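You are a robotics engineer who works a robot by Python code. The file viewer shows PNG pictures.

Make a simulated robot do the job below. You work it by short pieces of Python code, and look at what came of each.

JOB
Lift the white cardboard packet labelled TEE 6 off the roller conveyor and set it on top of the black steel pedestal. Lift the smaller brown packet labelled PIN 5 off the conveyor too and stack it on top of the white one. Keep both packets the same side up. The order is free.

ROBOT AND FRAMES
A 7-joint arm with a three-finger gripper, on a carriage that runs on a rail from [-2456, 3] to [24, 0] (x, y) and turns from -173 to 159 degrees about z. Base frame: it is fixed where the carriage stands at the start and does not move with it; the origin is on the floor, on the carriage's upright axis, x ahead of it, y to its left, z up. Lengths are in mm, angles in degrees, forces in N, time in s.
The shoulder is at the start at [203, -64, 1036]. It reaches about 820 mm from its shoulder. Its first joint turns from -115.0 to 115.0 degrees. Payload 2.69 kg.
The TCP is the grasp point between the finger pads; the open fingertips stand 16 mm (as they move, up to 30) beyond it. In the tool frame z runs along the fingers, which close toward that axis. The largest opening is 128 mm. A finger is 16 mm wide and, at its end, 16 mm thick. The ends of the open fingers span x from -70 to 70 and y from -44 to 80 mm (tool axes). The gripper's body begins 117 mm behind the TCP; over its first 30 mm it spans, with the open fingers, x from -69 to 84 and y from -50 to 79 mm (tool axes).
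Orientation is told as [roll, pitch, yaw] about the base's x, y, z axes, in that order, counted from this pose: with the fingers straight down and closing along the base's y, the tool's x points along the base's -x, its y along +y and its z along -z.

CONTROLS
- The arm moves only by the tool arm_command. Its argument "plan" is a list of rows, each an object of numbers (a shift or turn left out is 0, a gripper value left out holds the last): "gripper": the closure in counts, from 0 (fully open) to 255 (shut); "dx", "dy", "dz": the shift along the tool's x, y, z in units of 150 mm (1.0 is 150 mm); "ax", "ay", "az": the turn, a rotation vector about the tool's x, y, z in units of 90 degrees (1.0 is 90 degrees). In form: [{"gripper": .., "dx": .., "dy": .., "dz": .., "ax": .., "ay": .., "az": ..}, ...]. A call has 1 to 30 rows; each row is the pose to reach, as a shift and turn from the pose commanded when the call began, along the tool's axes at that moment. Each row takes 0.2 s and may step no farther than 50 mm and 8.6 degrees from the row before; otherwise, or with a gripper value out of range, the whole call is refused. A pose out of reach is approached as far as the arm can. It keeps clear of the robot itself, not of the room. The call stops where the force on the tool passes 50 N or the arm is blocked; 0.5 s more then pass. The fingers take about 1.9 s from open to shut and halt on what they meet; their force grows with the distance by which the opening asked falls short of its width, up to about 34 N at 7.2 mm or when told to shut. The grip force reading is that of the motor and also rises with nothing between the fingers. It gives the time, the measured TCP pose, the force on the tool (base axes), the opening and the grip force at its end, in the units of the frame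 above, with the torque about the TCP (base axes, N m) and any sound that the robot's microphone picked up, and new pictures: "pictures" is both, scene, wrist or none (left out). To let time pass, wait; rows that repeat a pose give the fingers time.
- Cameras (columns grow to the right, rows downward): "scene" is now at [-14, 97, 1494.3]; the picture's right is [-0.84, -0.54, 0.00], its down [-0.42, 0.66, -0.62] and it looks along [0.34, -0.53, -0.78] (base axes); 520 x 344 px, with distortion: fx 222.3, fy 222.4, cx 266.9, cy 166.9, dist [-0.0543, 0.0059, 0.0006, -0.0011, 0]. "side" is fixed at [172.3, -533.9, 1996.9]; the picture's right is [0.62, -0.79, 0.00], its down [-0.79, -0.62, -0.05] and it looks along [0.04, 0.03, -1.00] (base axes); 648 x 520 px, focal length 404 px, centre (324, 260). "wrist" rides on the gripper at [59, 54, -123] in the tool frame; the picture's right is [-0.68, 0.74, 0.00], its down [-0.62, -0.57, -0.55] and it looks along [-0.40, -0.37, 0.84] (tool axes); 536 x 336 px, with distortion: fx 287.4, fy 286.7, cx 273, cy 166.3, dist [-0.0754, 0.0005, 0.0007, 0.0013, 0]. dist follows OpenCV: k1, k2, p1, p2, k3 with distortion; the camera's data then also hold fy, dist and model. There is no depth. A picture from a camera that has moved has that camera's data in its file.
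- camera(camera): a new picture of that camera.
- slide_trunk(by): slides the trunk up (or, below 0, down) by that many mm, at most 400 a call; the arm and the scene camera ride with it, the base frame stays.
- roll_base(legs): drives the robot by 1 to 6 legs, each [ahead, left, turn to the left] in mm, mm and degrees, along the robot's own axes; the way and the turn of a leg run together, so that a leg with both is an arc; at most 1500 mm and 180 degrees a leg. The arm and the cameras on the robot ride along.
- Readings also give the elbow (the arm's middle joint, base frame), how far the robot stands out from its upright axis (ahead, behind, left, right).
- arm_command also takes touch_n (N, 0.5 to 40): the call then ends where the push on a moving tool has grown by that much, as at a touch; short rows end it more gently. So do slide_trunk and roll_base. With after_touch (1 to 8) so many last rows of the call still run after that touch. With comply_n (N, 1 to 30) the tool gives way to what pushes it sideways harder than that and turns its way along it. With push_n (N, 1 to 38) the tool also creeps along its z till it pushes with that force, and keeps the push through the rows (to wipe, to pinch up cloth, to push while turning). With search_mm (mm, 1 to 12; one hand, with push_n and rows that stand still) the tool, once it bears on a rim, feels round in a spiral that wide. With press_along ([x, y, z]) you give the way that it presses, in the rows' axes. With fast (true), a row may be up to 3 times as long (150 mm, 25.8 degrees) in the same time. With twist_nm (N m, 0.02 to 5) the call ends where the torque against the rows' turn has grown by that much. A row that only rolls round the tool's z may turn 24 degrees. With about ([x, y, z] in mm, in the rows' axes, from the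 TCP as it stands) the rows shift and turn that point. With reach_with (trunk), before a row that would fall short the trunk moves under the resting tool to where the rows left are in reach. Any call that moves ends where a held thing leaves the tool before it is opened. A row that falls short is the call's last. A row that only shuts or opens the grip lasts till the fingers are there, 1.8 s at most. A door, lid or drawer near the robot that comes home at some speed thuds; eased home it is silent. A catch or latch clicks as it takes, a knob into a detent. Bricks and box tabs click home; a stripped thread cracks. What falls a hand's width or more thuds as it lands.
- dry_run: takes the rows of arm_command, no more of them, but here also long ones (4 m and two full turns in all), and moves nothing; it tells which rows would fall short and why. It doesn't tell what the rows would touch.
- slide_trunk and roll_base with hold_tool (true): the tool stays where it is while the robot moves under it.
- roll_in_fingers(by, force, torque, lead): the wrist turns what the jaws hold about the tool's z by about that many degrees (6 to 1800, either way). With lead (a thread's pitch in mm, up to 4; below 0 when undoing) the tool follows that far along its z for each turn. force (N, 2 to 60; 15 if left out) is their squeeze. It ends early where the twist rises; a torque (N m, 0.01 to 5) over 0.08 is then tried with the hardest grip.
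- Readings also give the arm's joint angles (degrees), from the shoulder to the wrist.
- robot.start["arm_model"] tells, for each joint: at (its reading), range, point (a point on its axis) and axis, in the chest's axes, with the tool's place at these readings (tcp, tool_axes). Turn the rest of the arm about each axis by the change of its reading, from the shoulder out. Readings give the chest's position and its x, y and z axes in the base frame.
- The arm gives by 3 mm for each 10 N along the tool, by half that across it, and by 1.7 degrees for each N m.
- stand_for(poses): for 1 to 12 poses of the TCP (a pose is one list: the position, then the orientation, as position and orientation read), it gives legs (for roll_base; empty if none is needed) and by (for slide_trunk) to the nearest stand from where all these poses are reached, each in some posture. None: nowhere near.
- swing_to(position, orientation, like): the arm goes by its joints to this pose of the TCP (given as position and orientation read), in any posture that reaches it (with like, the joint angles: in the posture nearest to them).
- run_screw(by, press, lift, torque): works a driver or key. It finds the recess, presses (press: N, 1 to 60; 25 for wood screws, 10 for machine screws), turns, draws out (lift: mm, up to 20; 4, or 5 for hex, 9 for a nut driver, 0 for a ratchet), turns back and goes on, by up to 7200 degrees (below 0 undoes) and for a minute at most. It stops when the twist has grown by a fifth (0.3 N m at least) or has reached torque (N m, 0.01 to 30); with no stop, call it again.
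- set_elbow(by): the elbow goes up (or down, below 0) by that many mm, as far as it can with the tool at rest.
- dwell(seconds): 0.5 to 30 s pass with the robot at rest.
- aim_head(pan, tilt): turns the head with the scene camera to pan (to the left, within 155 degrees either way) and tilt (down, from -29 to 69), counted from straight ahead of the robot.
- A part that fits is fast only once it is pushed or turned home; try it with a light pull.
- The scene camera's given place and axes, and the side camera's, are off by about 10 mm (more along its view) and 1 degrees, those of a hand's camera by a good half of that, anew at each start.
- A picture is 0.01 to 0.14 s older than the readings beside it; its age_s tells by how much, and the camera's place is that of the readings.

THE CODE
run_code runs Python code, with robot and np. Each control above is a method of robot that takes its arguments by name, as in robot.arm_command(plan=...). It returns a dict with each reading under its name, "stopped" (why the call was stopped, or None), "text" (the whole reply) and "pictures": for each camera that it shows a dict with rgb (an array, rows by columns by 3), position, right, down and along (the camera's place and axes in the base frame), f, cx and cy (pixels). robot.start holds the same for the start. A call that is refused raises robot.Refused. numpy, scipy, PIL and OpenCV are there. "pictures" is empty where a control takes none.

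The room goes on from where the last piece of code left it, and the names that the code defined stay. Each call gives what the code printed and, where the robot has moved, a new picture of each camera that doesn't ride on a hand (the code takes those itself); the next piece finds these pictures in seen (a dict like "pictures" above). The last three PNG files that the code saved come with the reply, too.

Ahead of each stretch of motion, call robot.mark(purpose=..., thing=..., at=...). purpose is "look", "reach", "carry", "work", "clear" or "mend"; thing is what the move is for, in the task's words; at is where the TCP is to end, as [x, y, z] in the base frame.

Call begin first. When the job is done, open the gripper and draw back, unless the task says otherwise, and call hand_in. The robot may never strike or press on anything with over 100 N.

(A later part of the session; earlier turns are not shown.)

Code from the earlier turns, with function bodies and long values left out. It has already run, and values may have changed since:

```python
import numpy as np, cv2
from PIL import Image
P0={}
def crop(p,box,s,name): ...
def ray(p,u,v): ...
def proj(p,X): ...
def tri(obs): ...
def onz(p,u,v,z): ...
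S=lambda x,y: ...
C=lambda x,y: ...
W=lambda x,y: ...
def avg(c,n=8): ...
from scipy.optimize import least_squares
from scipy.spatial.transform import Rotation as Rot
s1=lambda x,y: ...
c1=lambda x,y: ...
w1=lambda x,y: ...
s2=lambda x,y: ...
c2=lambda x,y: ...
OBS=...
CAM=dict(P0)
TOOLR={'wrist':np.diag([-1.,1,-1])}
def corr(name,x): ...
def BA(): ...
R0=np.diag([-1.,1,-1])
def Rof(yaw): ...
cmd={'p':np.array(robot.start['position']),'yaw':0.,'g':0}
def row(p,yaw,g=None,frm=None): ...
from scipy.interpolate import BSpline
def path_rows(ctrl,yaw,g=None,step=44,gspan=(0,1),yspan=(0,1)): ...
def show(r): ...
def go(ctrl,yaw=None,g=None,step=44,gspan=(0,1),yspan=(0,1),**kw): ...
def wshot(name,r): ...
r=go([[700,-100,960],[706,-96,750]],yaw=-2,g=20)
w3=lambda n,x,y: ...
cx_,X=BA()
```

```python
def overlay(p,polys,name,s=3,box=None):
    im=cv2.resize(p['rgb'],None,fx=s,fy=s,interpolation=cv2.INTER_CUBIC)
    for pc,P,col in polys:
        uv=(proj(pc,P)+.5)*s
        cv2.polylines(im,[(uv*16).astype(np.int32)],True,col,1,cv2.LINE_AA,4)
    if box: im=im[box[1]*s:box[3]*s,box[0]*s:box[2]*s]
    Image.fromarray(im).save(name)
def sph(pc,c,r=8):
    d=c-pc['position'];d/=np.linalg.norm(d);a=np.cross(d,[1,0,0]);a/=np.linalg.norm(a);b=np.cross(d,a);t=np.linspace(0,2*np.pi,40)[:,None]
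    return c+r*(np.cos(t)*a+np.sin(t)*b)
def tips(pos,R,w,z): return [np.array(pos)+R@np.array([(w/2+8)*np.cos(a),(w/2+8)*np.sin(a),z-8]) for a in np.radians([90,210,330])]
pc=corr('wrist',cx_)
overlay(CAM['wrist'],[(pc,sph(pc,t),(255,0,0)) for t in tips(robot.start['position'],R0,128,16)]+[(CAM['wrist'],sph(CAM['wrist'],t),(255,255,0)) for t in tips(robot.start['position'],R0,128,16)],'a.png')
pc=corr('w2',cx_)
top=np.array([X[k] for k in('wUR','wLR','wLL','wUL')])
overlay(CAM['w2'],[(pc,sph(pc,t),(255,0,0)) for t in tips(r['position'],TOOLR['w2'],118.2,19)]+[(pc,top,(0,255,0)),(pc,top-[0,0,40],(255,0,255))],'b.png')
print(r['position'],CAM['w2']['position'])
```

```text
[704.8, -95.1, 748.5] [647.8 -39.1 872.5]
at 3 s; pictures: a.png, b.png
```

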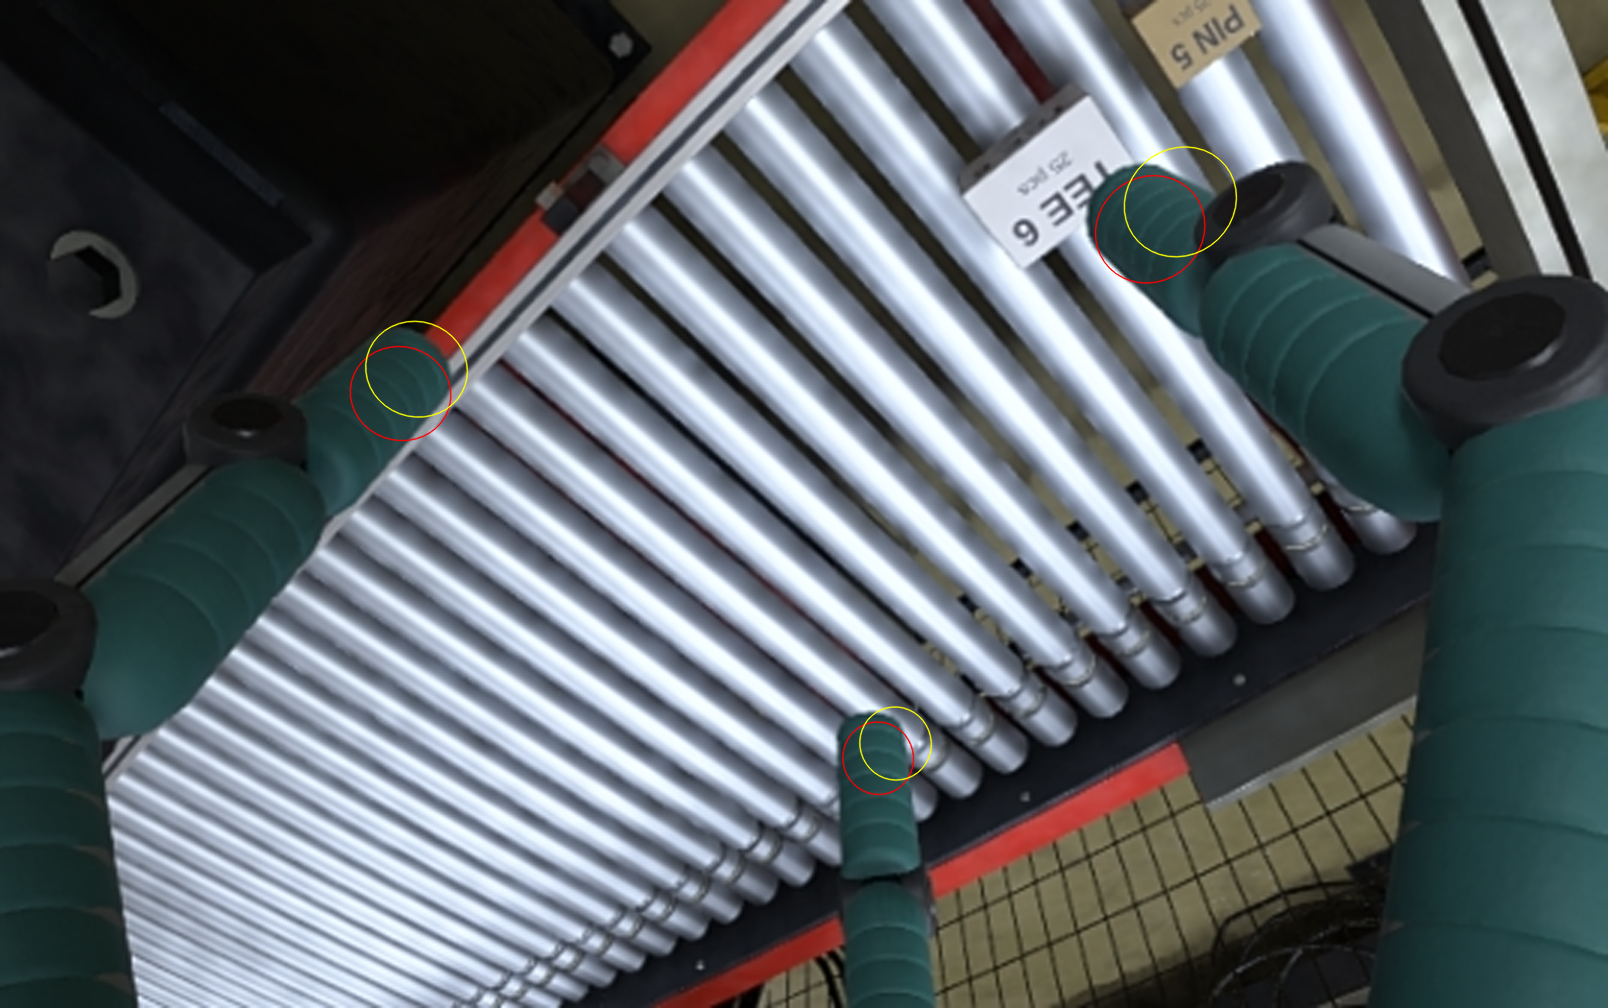

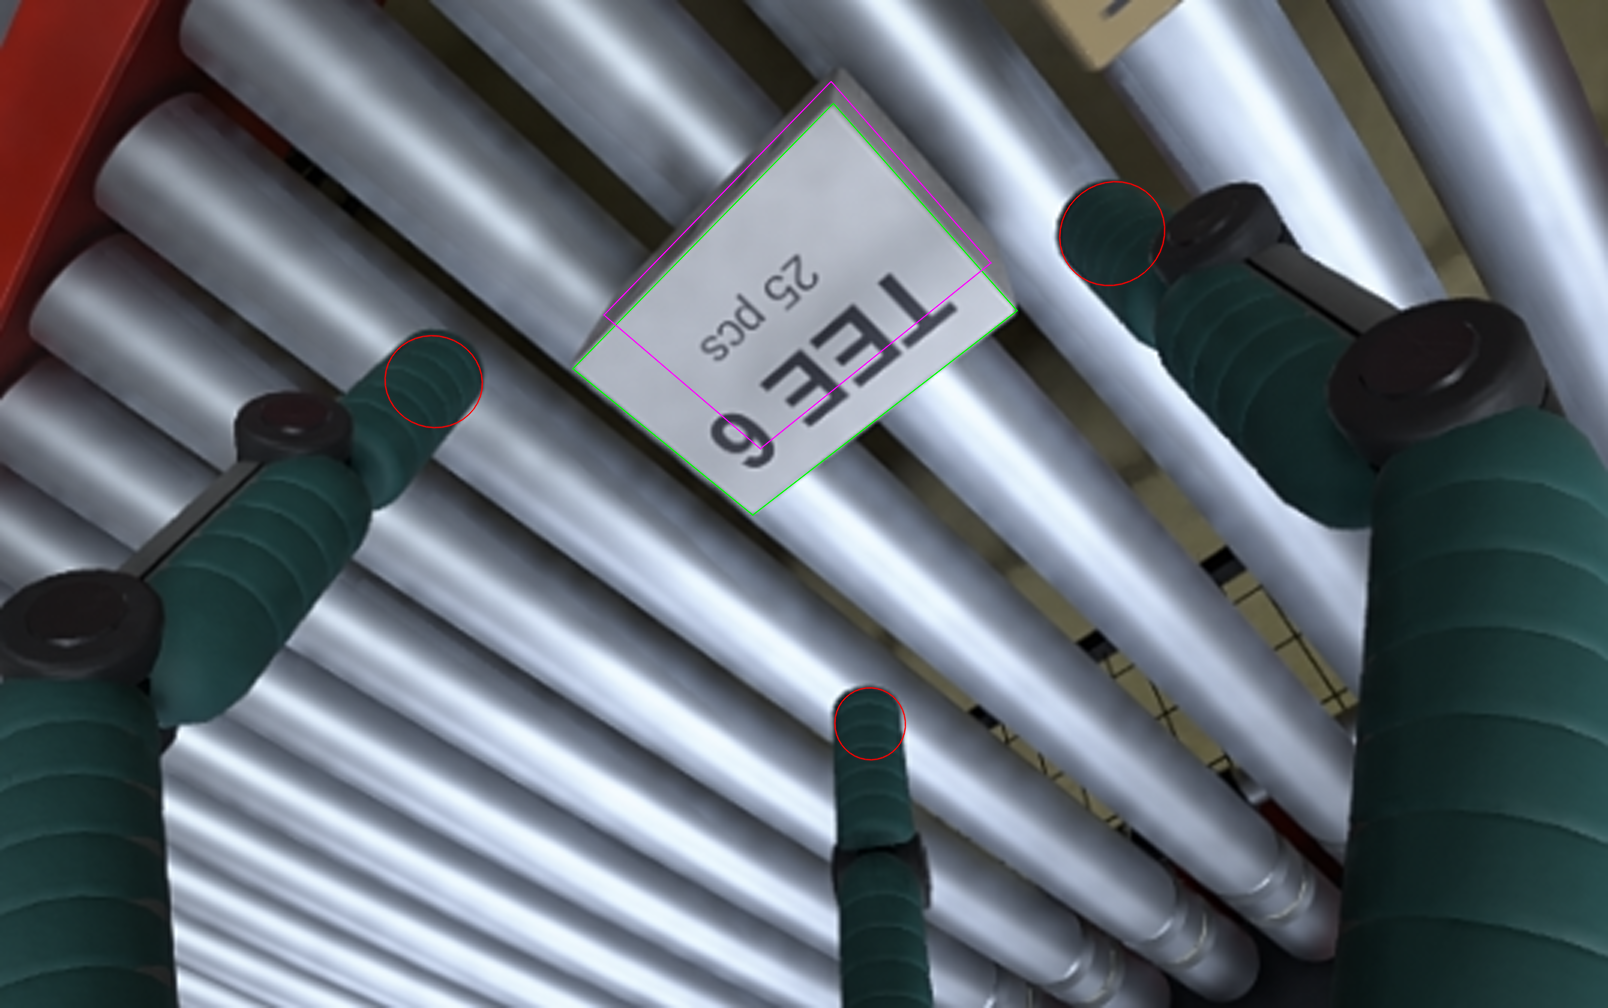

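```python
robot.mark(purpose='reach',thing='white packet TEE 6',at=[705.5,-94,654])
r=go([[705.5,-94,654]],yaw=-1.6,g=36,step=30)
if not r['stopped']:
    r=robot.arm_command(plan=[{'gripper':104}]);cmd['g']=104;print(r['text'])
wshot('tmp',r);g1=CAM.pop('tmp');crop(g1,(0,0,536,336),3,'c.png')
```

```text
t: 4.8
position: [706.1, -94.2, 653.6]
orientation: [0.0, 0.1, -1.9]
wrist_force: [-0.7, -0.7, 0.1]
ft_torque: [0.02, -0.03, -0.03]
width: 111.5
finger_force: 0.2
joint angles: [12.3, -5.5, 85.1, 41.7, -17.0, 62.4, -21.7]
elbow: [503.3, -66.7, 1045.2]
joints allow a turn about the tool's z of: [200.0, -150.0]
trunk travel left (down, up): [-673.0, 317.0]
robot x, y, heading: [-2.3, 0.1, -0.1]
stands out: [779.0, 2666.0, 232.0, 218.0]
chest position: [-0.6, 0.7, 1057.0]
chest axes: [[1.0, 0.0, -0.0001], [0.0, 1.0, 0.0], [0.0001, 0.0, 1.0]]
head pan, tilt: [-57.3, 51.3]
t: 6.3
position: [705.0, -92.2, 653.1]
orientation: [0.3, 0.0, -1.6]
wrist_force: [-0.3, 3.7, 2.7]
mean force: [-0.65, 1.93, 0.69]
ft_torque: [0.07, -0.02, -0.07]
width: 81.5
finger_force: 25.9
joint angles: [12.3, -5.5, 85.3, 41.4, -16.7, 62.6, -22.3]
elbow: [500.8, -67.8, 1044.7]
joints allow a turn about the tool's z of: [200.0, -150.0]
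trunk travel left (down, up): [-673.0, 317.0]
robot x, y, heading: [-2.3, 0.1, -0.1]
stands out: [776.0, 2666.0, 233.0, 219.0]
chest position: [-1.0, 1.1, 1057.0]
chest axes: [[1.0, 0.0001, 0.0004], [-0.0001, 1.0, -0.0004], [-0.0004, 0.0004, 1.0]]
head pan, tilt: [-57.3, 51.3]
at 6 s; pictures: scene, side, c.png
```

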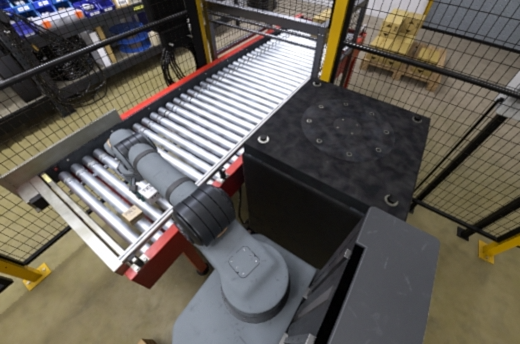

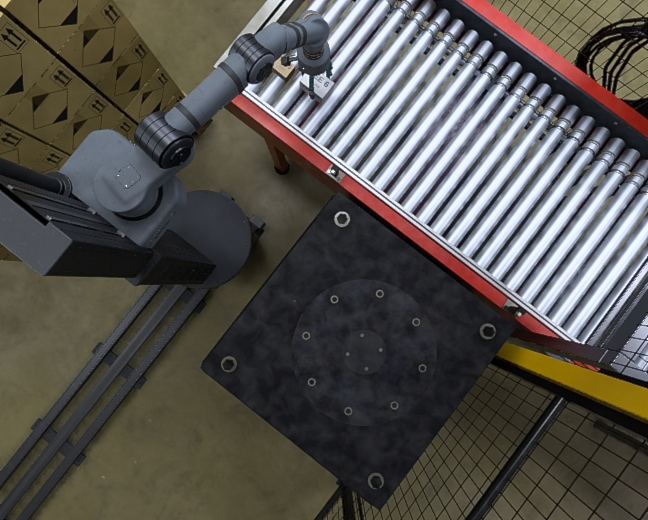

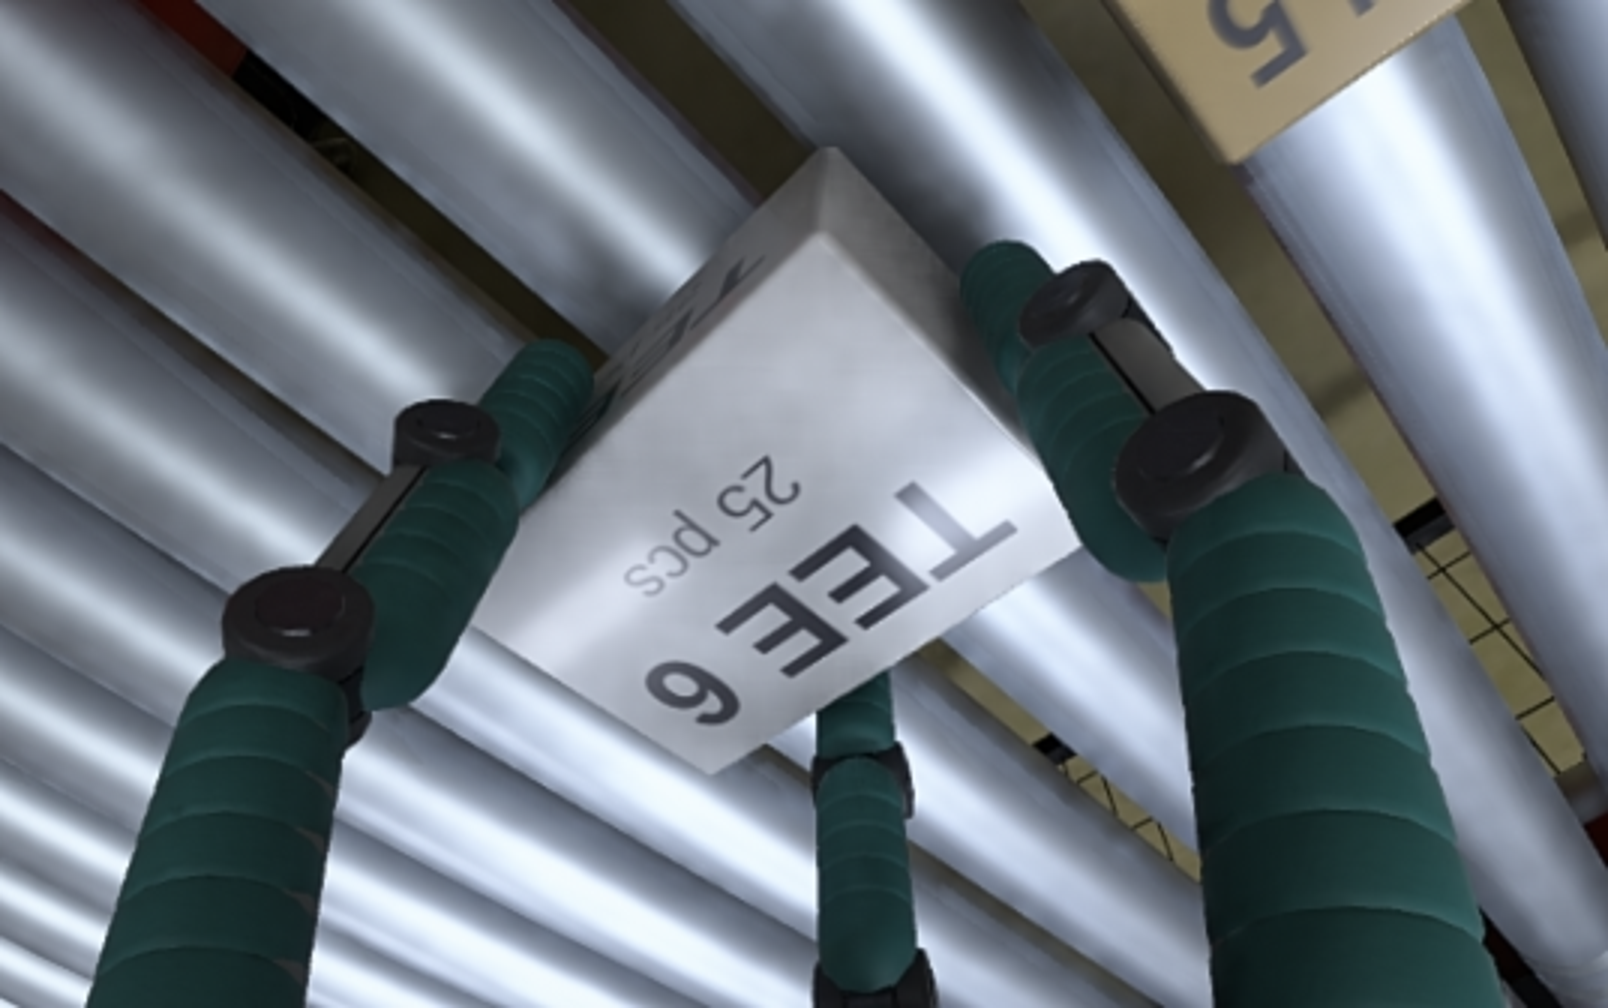

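```python
CAM['w3']=g1;TOOLR['w3']=TOOLR['tmp']
ctrl=[[705.5,-94,800],[660,-200,1000],[430,-540,1000],[98,-634,990],[98,-634,925]]
rows,P=path_rows(ctrl,-90,None,46,yspan=(.08,.93))
print(P.round(0));print(robot.dry_run(plan=rows)['text'])
robot.mark(purpose='carry',thing='white packet TEE 6',at=[98,-634,890])
r=go(ctrl,yaw=-90,step=46,yspan=(.08,.93))
wshot('w4',r);crop(CAM['w4'],(0,0,536,336),3,'c.png')
```

```text
[[ 705.  -94.  663.]
 [ 705.  -95.  690.]
 [ 704.  -99.  735.]
 [ 701. -105.  780.]
 [ 696. -116.  824.]
 [ 690. -131.  866.]
 [ 681. -150.  906.]
 [ 668. -177.  940.]
 [ 649. -210.  965.]
 [ 627. -245.  981.]
 [ 603. -282.  992.]
 [ 579. -320.  998.]
 [ 553. -358. 1000.]
 [ 527. -395. 1000.]
 [ 499. -430. 1000.]
 [ 469. -464. 1000.]
 [ 436. -494.  999.]
 [ 400. -522.  998.]
 [ 362. -546.  998.]
 [ 321. -567.  997.]
 [ 279. -583.  995.]
 [ 235. -595.  994.]
 [ 192. -607.  989.]
 [ 149. -619.  979.]
 [ 112. -630.  957.]
 [  99. -634.  934.]
 [  98. -634.  925.]]
every row is in reach
t: 12.9
position: [97.5, -634.2, 923.4]
orientation: [-0.1, -0.1, -89.8]
wrist_force: [-0.4, 0.2, -1.3]
ft_torque: [0.03, -0.02, -0.02]
width: 81.3
finger_force: 24.8
joint angles: [64.4, 29.1, 56.1, 38.7, -32.1, 102.6, -35.7]
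elbow: [110.5, -395.8, 1188.0]
joints allow a turn about the tool's z of: [220.0, -150.0]
trunk travel left (down, up): [-673.0, 317.0]
robot x, y, heading: [-2.3, 0.1, -0.1]
stands out: [234.0, 2666.0, 232.0, 704.0]
chest position: [-0.6, 0.5, 1057.0]
chest axes: [[1.0, 0.0, 0.0], [0.0, 1.0, 0.0002], [0.0, -0.0002, 1.0]]
head pan, tilt: [-57.3, 51.3]
at 13 s; pictures: scene, side, c.png
```

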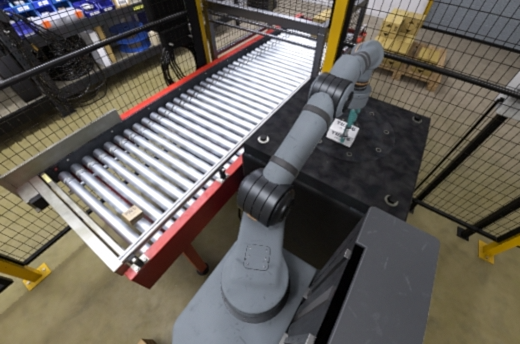

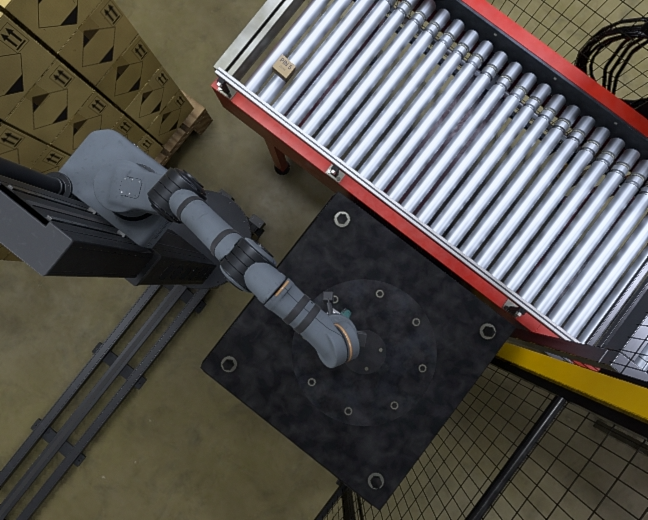

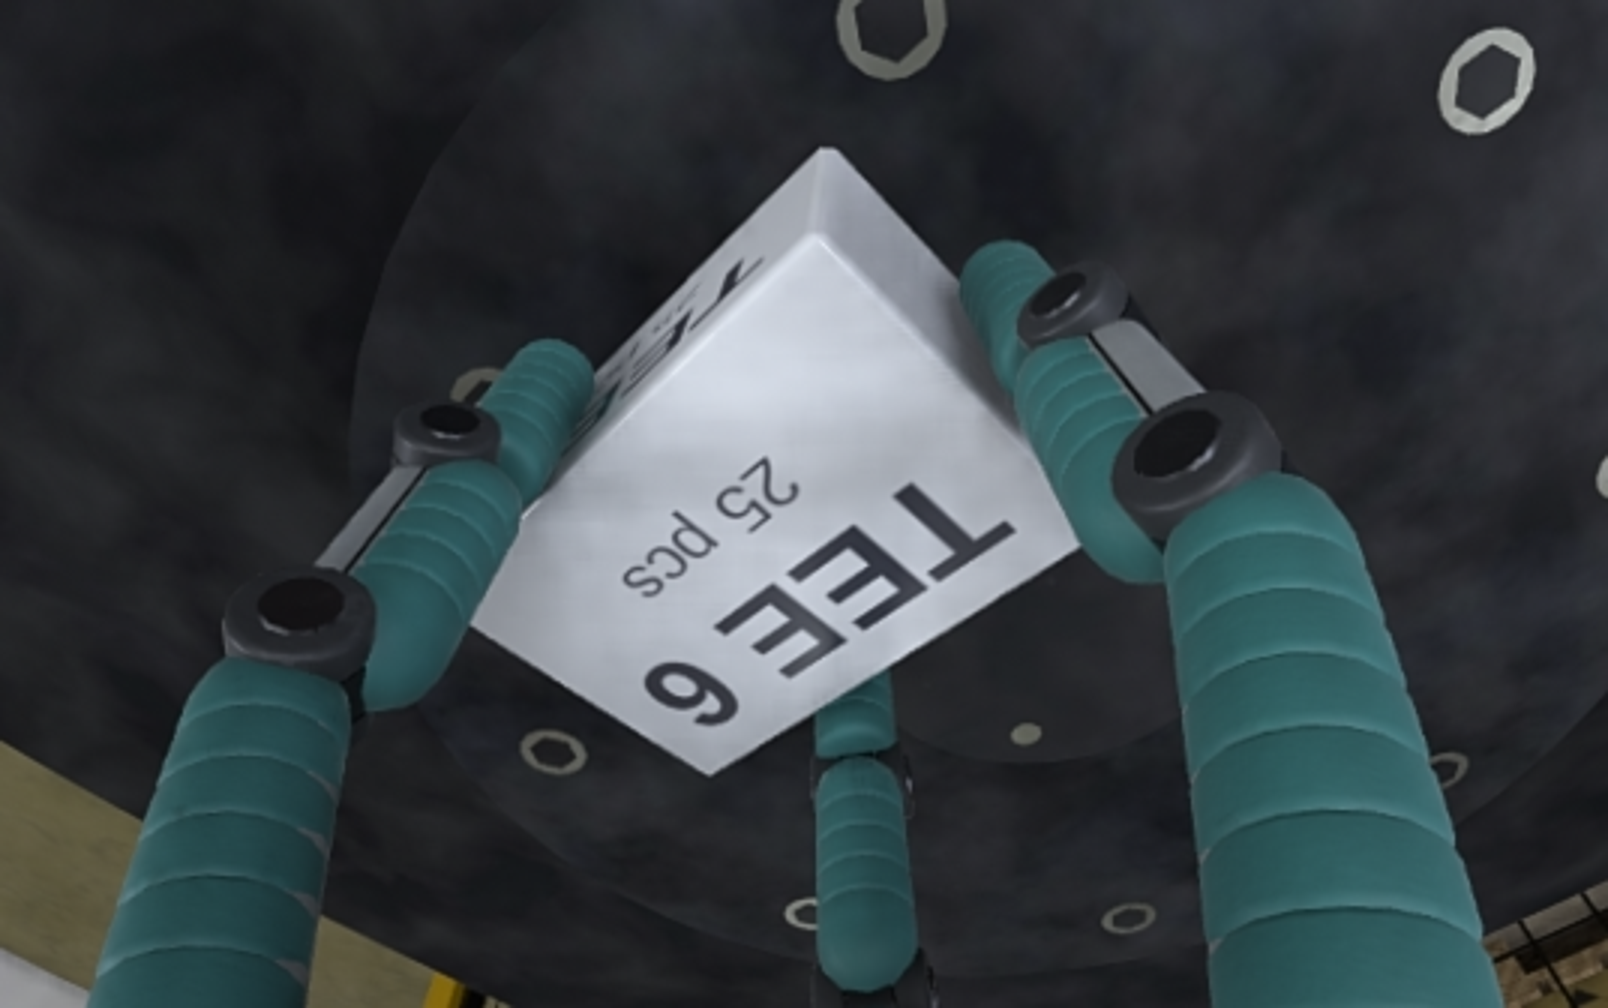

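```python
for n,xy in {'d0':(891,22),'d1':(1487,81),'d6':(553,752),'d4':(1128,917),'e2':(1026,734)}.items(): OBS[n].append(w3('w4',*xy))
OBS['wUR'].append(w3('w3',711,774));OBS['wLL'].append(w3('w3',821,229));OBS['bUR'].append(w3('w3',1232,167))
cx_,X=BA()
for n in X:
    if n[0] in 'wbde':print(n,X[n].round(1))
for c,uv,n in [('w3',w3('w3',828,146)[1:],'wLL')]:
    hs=np.arange(10,70,.5);e=np.linalg.norm(proj(corr(c,cx_),X[n]-np.outer(hs,[0,0,1]))-uv,axis=1);print(c,n,hs[e.argmin()],e.min().round(2))
crop(avg('scene'),(300,80,390,170),11,'b.png')
```

```text
cost 43.37346163329993 [[ -4.62  -5.84  11.58  -0.24  -0.57  -0.65]
 [ -2.7  -13.97  -6.54  -0.9    0.57   0.35]
 [ -3.96   3.08   1.94  -0.14   0.21   0.11]]
wUR [ 742.9 -156.1  650.4]
wLR [ 673.9 -155.8  650.9]
wLL [675.5 -56.6 651.1]
wUL [747.8 -57.7 649.5]
bUL [722.8  55.8 631.6]
bUR [719.1  -4.7 629.7]
bLR [663.1  -6.6 630.9]
bLL [668.7  55.8 631.3]
d0 [ 157.  -598.1  849.1]
d1 [ 248.3 -690.9  849.1]
d2 [ 246.9 -822.3  849.1]
d3 [ 154.  -914.2  849.1]
d4 [  22.6 -912.7  849. ]
d5 [ -69.4 -819.   849.1]
d6 [ -68.6 -688.5  849.1]
d7 [  25.2 -596.6  849.1]
e0 [ 122.8 -722.5  848.9]
e1 [ 122.4 -789.5  848.9]
e2 [  55.7 -789.3  848.9]
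e3 [  56.  -721.9  848.9]
w3 wLL 64.5 2.37
at 13 s; pictures: b.png
```

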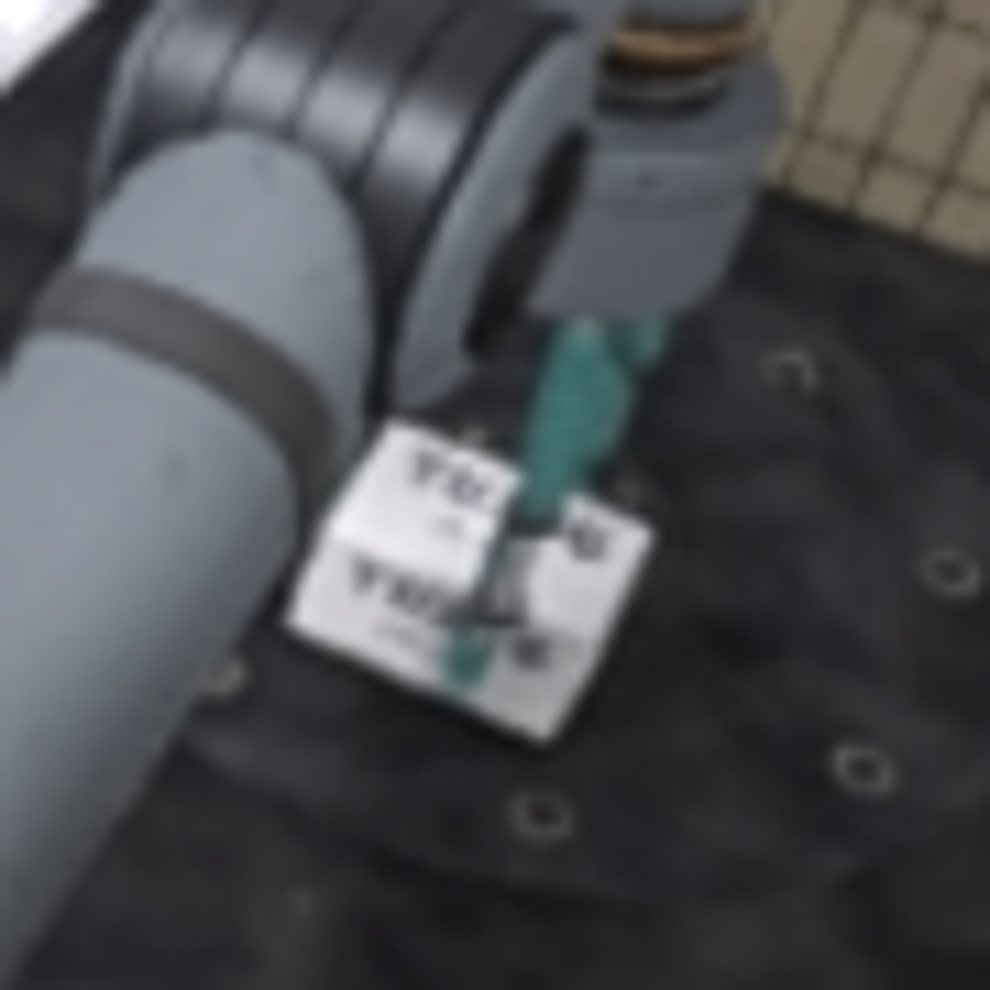

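```python
robot.mark(purpose='carry',thing='white packet TEE 6',at=[98,-643,902])
pts=[[98,-638,922],[98,-641.5,919],[98,-643,915]]+[[98,-643,z] for z in np.arange(912.5,880,-2.5)]
r=robot.arm_command(plan=[row(p,-90) for p in pts],touch_n=3);print(r['text'])
cmd['p']=np.array(r['position'])
wshot('w5',r);crop(CAM['w5'],(0,0,536,336),3,'c.png');crop(avg('scene'),(300,80,390,170),11,'b.png')
```

```text
t: 15.8
position: [97.1, -642.3, 896.7]
orientation: [-0.1, -0.1, -89.8]
wrist_force: [0.9, -0.5, -2.3]
ft_torque: [0.02, 0.03, 0.02]
width: 81.3
finger_force: 25.1
joint angles: [63.9, 29.7, 60.6, 35.2, -31.5, 101.4, -35.2]
elbow: [110.7, -408.1, 1166.7]
joints allow a turn about the tool's z of: [220.0, -150.0]
trunk travel left (down, up): [-672.0, 318.0]
robot x, y, heading: [-2.3, 0.1, -0.1]
stands out: [234.0, 2666.0, 232.0, 712.0]
chest position: [0.7, -0.1, 1054.9]
chest axes: [[1.0, 0.0, -0.0001], [0.0, 1.0, 0.0001], [0.0001, -0.0001, 1.0]]
head pan, tilt: [-57.3, 51.3]
stopped in row 11: the force on the tool changed by as much as was asked; the commanded pose now lies on the row's line, as far along as the tool got
at 16 s; pictures: scene, side, c.png, b.png
```

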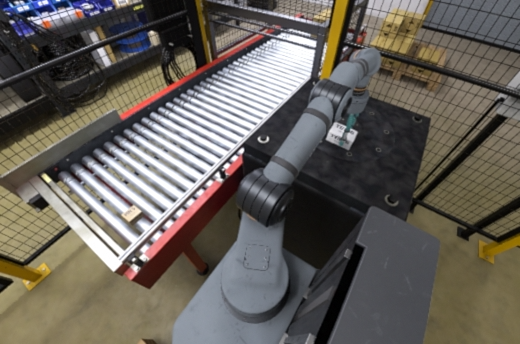

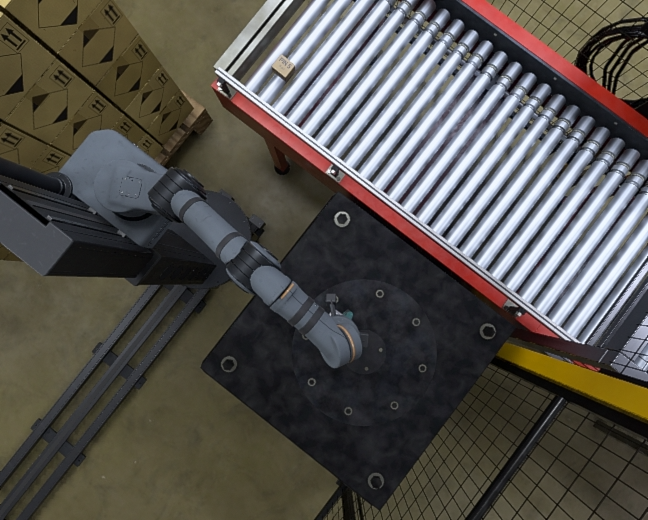

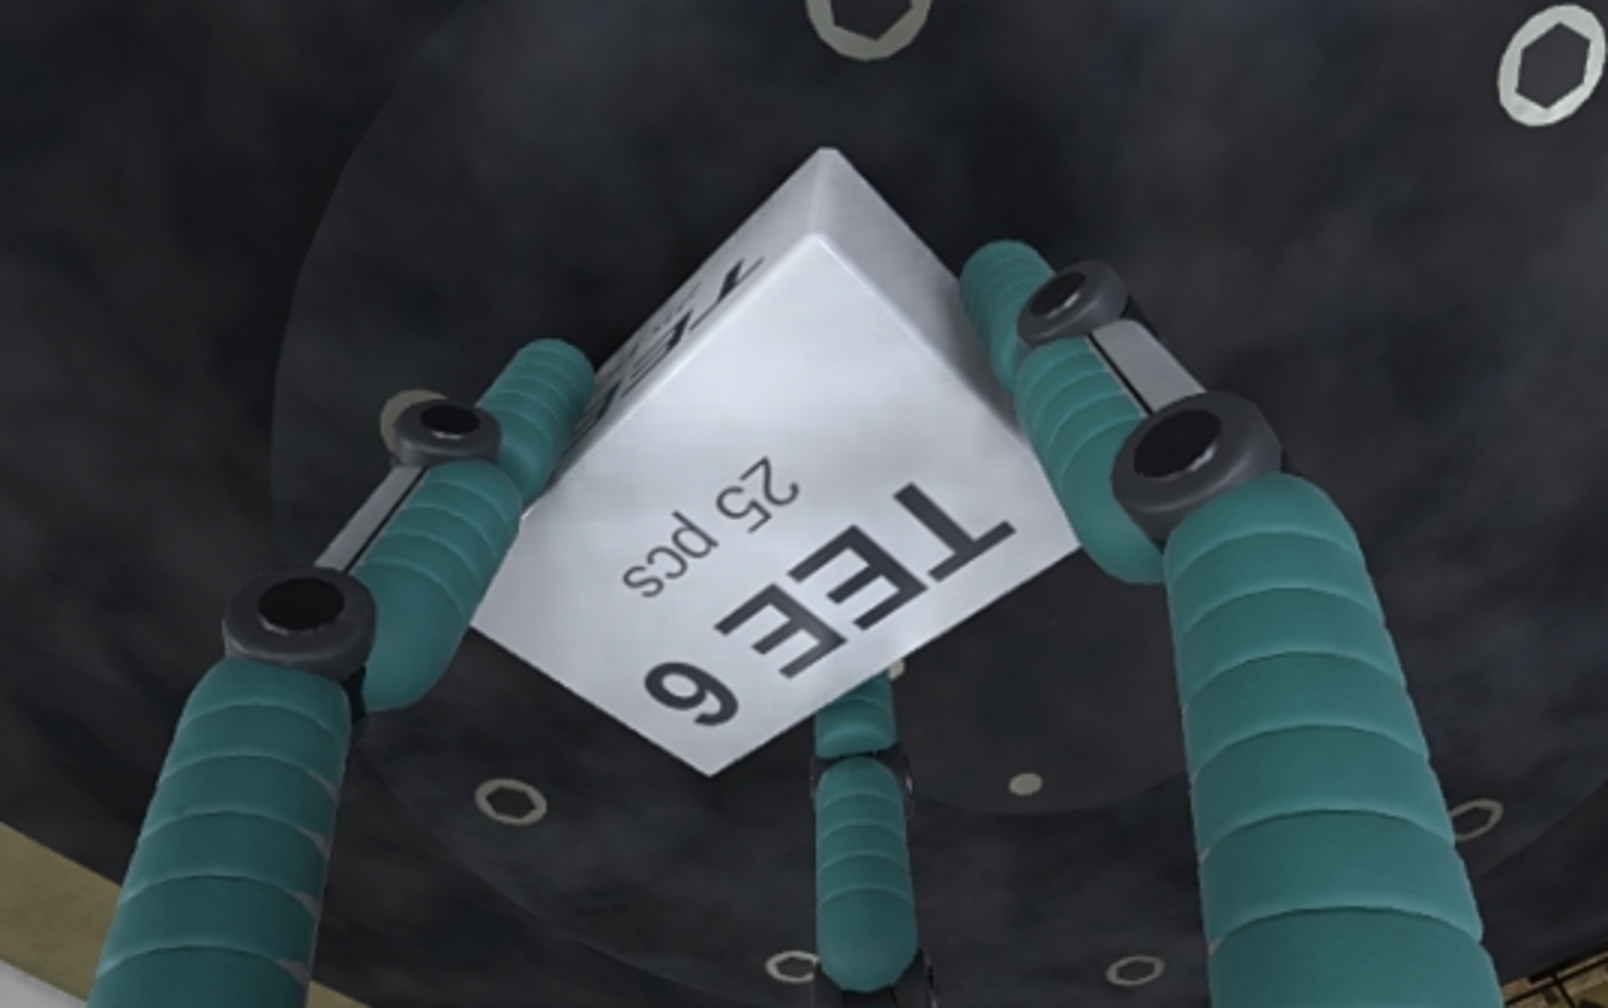

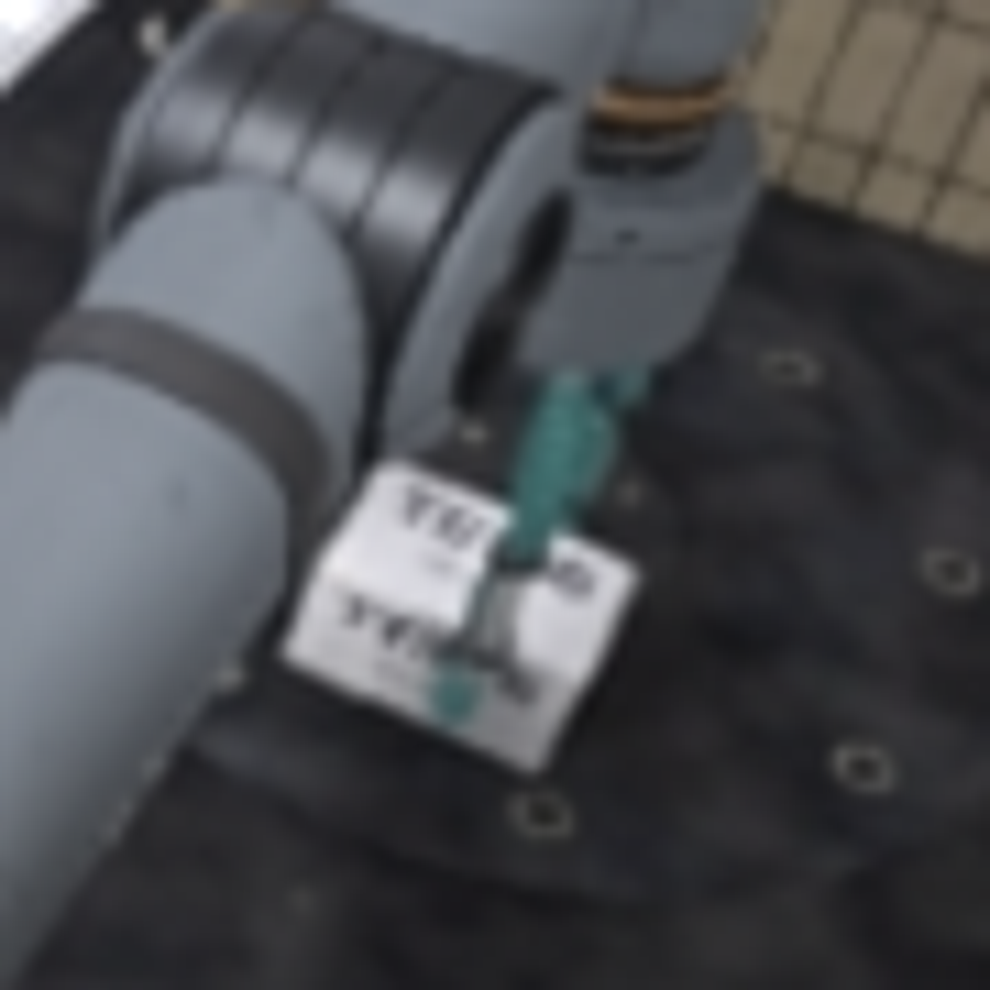

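```python
rr=robot.camera(camera='wrist');print(rr['text'])
rr=robot.dwell(seconds=0.5);show(rr)
for n,xy in {'d1':(1551,66),'d6':(511,801),'d4':(1135,970),'e2':(1025,784),'d5':(794,966),'d3':(1474,817)}.items(): OBS[n].append(w3('w5',*xy))
cx_,X=BA()
for n in X:
    if n[0] in 'wbde':print(n,X[n].round(1),[(c,(proj(corr(c,cx_),X[n])[0]-[u,v]).round(1).tolist()) for c,u,v in OBS[n]])
sc=avg('scene');CAM['tmp']=sc
psc=corr('scene',cx_)
print(sc['position'],P0['scene']['position'])
c3=lambda x,y:(psc,300+x/11-.5,80+y/11-.5)
p5=corr('w5',cx_)
print('bottom LL',tri([c3(281,657),(p5,*w3('',827,143)[1:])]),'top LL',tri([c3(318,565),(p5,*w3('',818,230)[1:])]),'top UR',tri([c3(641,568),(p5,*w3('',710,776)[1:])]))
```

```text
taken
{'stopped': None, 't': 16.8, 'position': [97.1, -642.5, 896.8], 'orientation': [-0.1, -0.1, -89.8], 'wrist_force': [0.5, -0.4, -2.4], 'ft_torque': [0.01, -0.01, -0.02], 'width': 81.3, 'finger_force': 25.1, 'joint angles': [63.9, 29.7, 60.6, 35.2, -31.6, 101.4, -35.2], 'elbow': [110.7, -408.1, 1166.7]}
cost 63.25214952389238 [[ -4.21  -7.27  13.    -0.18  -0.5   -0.8 ]
 [ -2.1  -12.67  -6.36  -0.87   0.57   0.17]
 [ -5.03   2.31   2.66  -0.19   0.26   0.29]]
wUR [ 743.4 -157.   649.5] [('side', [-0.3, 0.5]), ('wrist', [-0.0, 0.5]), ('w2', [0.4, -0.4]), ('w3', [-0.2, 0.2])]
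wLR [ 674.4 -156.5  650. ] [('side', [0.0, -0.0]), ('scene', [0.3, -1.0]), ('wrist', [0.1, 0.6]), ('w2', [0.0, -0.5])]
wLL [676.4 -57.4 650.4] [('scene', [0.2, -0.4]), ('wrist', [-0.6, -0.4]), ('w2', [-0.1, 0.2]), ('w3', [0.2, -0.1])]
wUL [748.6 -58.6 648.7] [('side', [-0.5, -1.2]), ('scene', [0.2, -0.3]), ('w2', [-0.2, 0.0])]
bUL [724.   55.  630.8] [('side', [0.3, 0.3]), ('scene', [-0.2, 0.8]), ('wrist', [0.0, 0.2])]
bUR [720.1  -5.6 628.9] [('scene', [-0.1, 0.3]), ('wrist', [0.5, -0.7]), ('w2', [-0.9, -0.0]), ('w3', [0.5, 0.3])]
bLR [664.1  -7.2 630.1] [('side', [0.4, -0.2]), ('scene', [0.3, -0.1]), ('wrist', [0.1, -0.2])]
bLL [669.8  55.4 630.6] [('side', [0.4, 0.2]), ('scene', [-0.2, 0.5])]
d0 [ 156.3 -599.1  847.2] [('side', [0.5, 0.1]), ('scene', [-0.2, -0.3]), ('w4', [-0.1, -0.0])]
d1 [ 247.3 -692.2  847.1] [('side', [0.1, -0.1]), ('scene', [-0.1, 0.2]), ('w4', [-1.2, 0.0]), ('w5', [1.1, 0.0])]
d2 [ 245.3 -823.6  847.2] [('side', [0.0, -0.0]), ('scene', [0.0, 0.0])]
d3 [ 152.9 -914.3  847. ] [('side', [-0.1, -0.6]), ('scene', [-0.1, 0.1]), ('w5', [0.0, 0.4])]
d4 [  20.1 -913.9  847.1] [('side', [-0.1, -0.2]), ('scene', [0.1, 0.3]), ('w4', [-0.4, 0.2]), ('w5', [0.5, -0.0])]
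d5 [ -72.7 -819.4  847.3] [('side', [-0.1, 0.3]), ('scene', [0.2, 0.3]), ('w5', [0.2, -0.2])]
d6 [ -70.9 -688.7  847.3] [('side', [-0.2, 0.3]), ('scene', [0.2, -0.1]), ('w4', [-0.6, -0.2]), ('w5', [0.7, -0.1])]
d7 [  23.7 -596.7  847.2] [('side', [0.1, 0.0]), ('scene', [-0.1, 0.2])]
e0 [ 121.2 -723.2  847.4] [('side', [-0.0, 0.0]), ('scene', [-0.0, -0.0])]
e1 [ 120.6 -790.3  847.4] [('side', [-0.0, -0.1]), ('scene', [0.2, -0.1])]
e2 [  53.7 -790.   847.4] [('side', [0.1, 0.1]), ('scene', [-0.1, -0.1]), ('w4', [-0.8, -0.0]), ('w5', [0.7, -0.0])]
e3 [  54.3 -722.3  847.4] [('side', [-0.1, 0.0]), ('scene', [-0.1, -0.1])]
[ -14.    96.8 1493.5] [ -14.    97.  1494.3]
bottom LL (array([ 133.6, -611.3,  854.2]), [0.0, 0.0]) top LL (array([ 130.5, -612.5,  900.7]), [0.0, 0.0]) top UR (array([  31.4, -685.3,  895.2]), [0.6, 0.6])
at 18 s; pictures: scene, side
```

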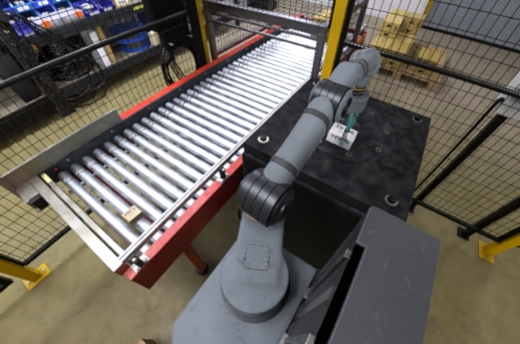

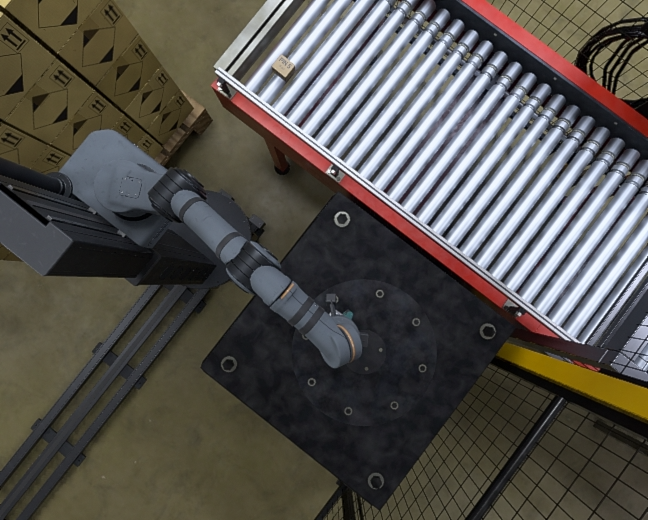

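```python
robot.mark(purpose='carry',thing='white packet TEE 6',at=[97,-642.5,892])
r=robot.arm_command(plan=[{'dz':k*1.2/150} for k in range(1,13)],touch_n=4.5);print(r['text'])
cmd['p']=np.array(r['position'])
wshot('tmp',r);crop(CAM['tmp'],(0,0,536,336),3,'c.png');crop(avg('scene'),(300,80,390,170),11,'b.png')
```

```text
t: 19.1
position: [96.2, -642.9, 897.1]
orientation: [-0.2, -0.2, -89.8]
wrist_force: [0.1, 0.1, -0.5]
ft_torque: [-0.02, 0.07, -0.04]
width: 81.3
finger_force: 24.8
joint angles: [63.6, 30.1, 60.4, 35.5, -31.4, 101.0, -35.2]
elbow: [114.3, -408.1, 1166.5]
joints allow a turn about the tool's z of: [220.0, -150.0]
trunk travel left (down, up): [-672.0, 318.0]
robot x, y, heading: [-2.3, 0.1, -0.1]
stands out: [234.0, 2666.0, 232.0, 712.0]
chest position: [0.7, 0.0, 1054.9]
chest axes: [[1.0, 0.0, -0.0001], [0.0, 1.0, 0.0], [0.0001, 0.0, 1.0]]
head pan, tilt: [-57.3, 51.3]
stopped in row 4: the force on the tool changed by as much as was asked; the commanded pose now lies on the row's line, as far along as the tool got
at 19 s; pictures: scene, side, c.png, b.png
```

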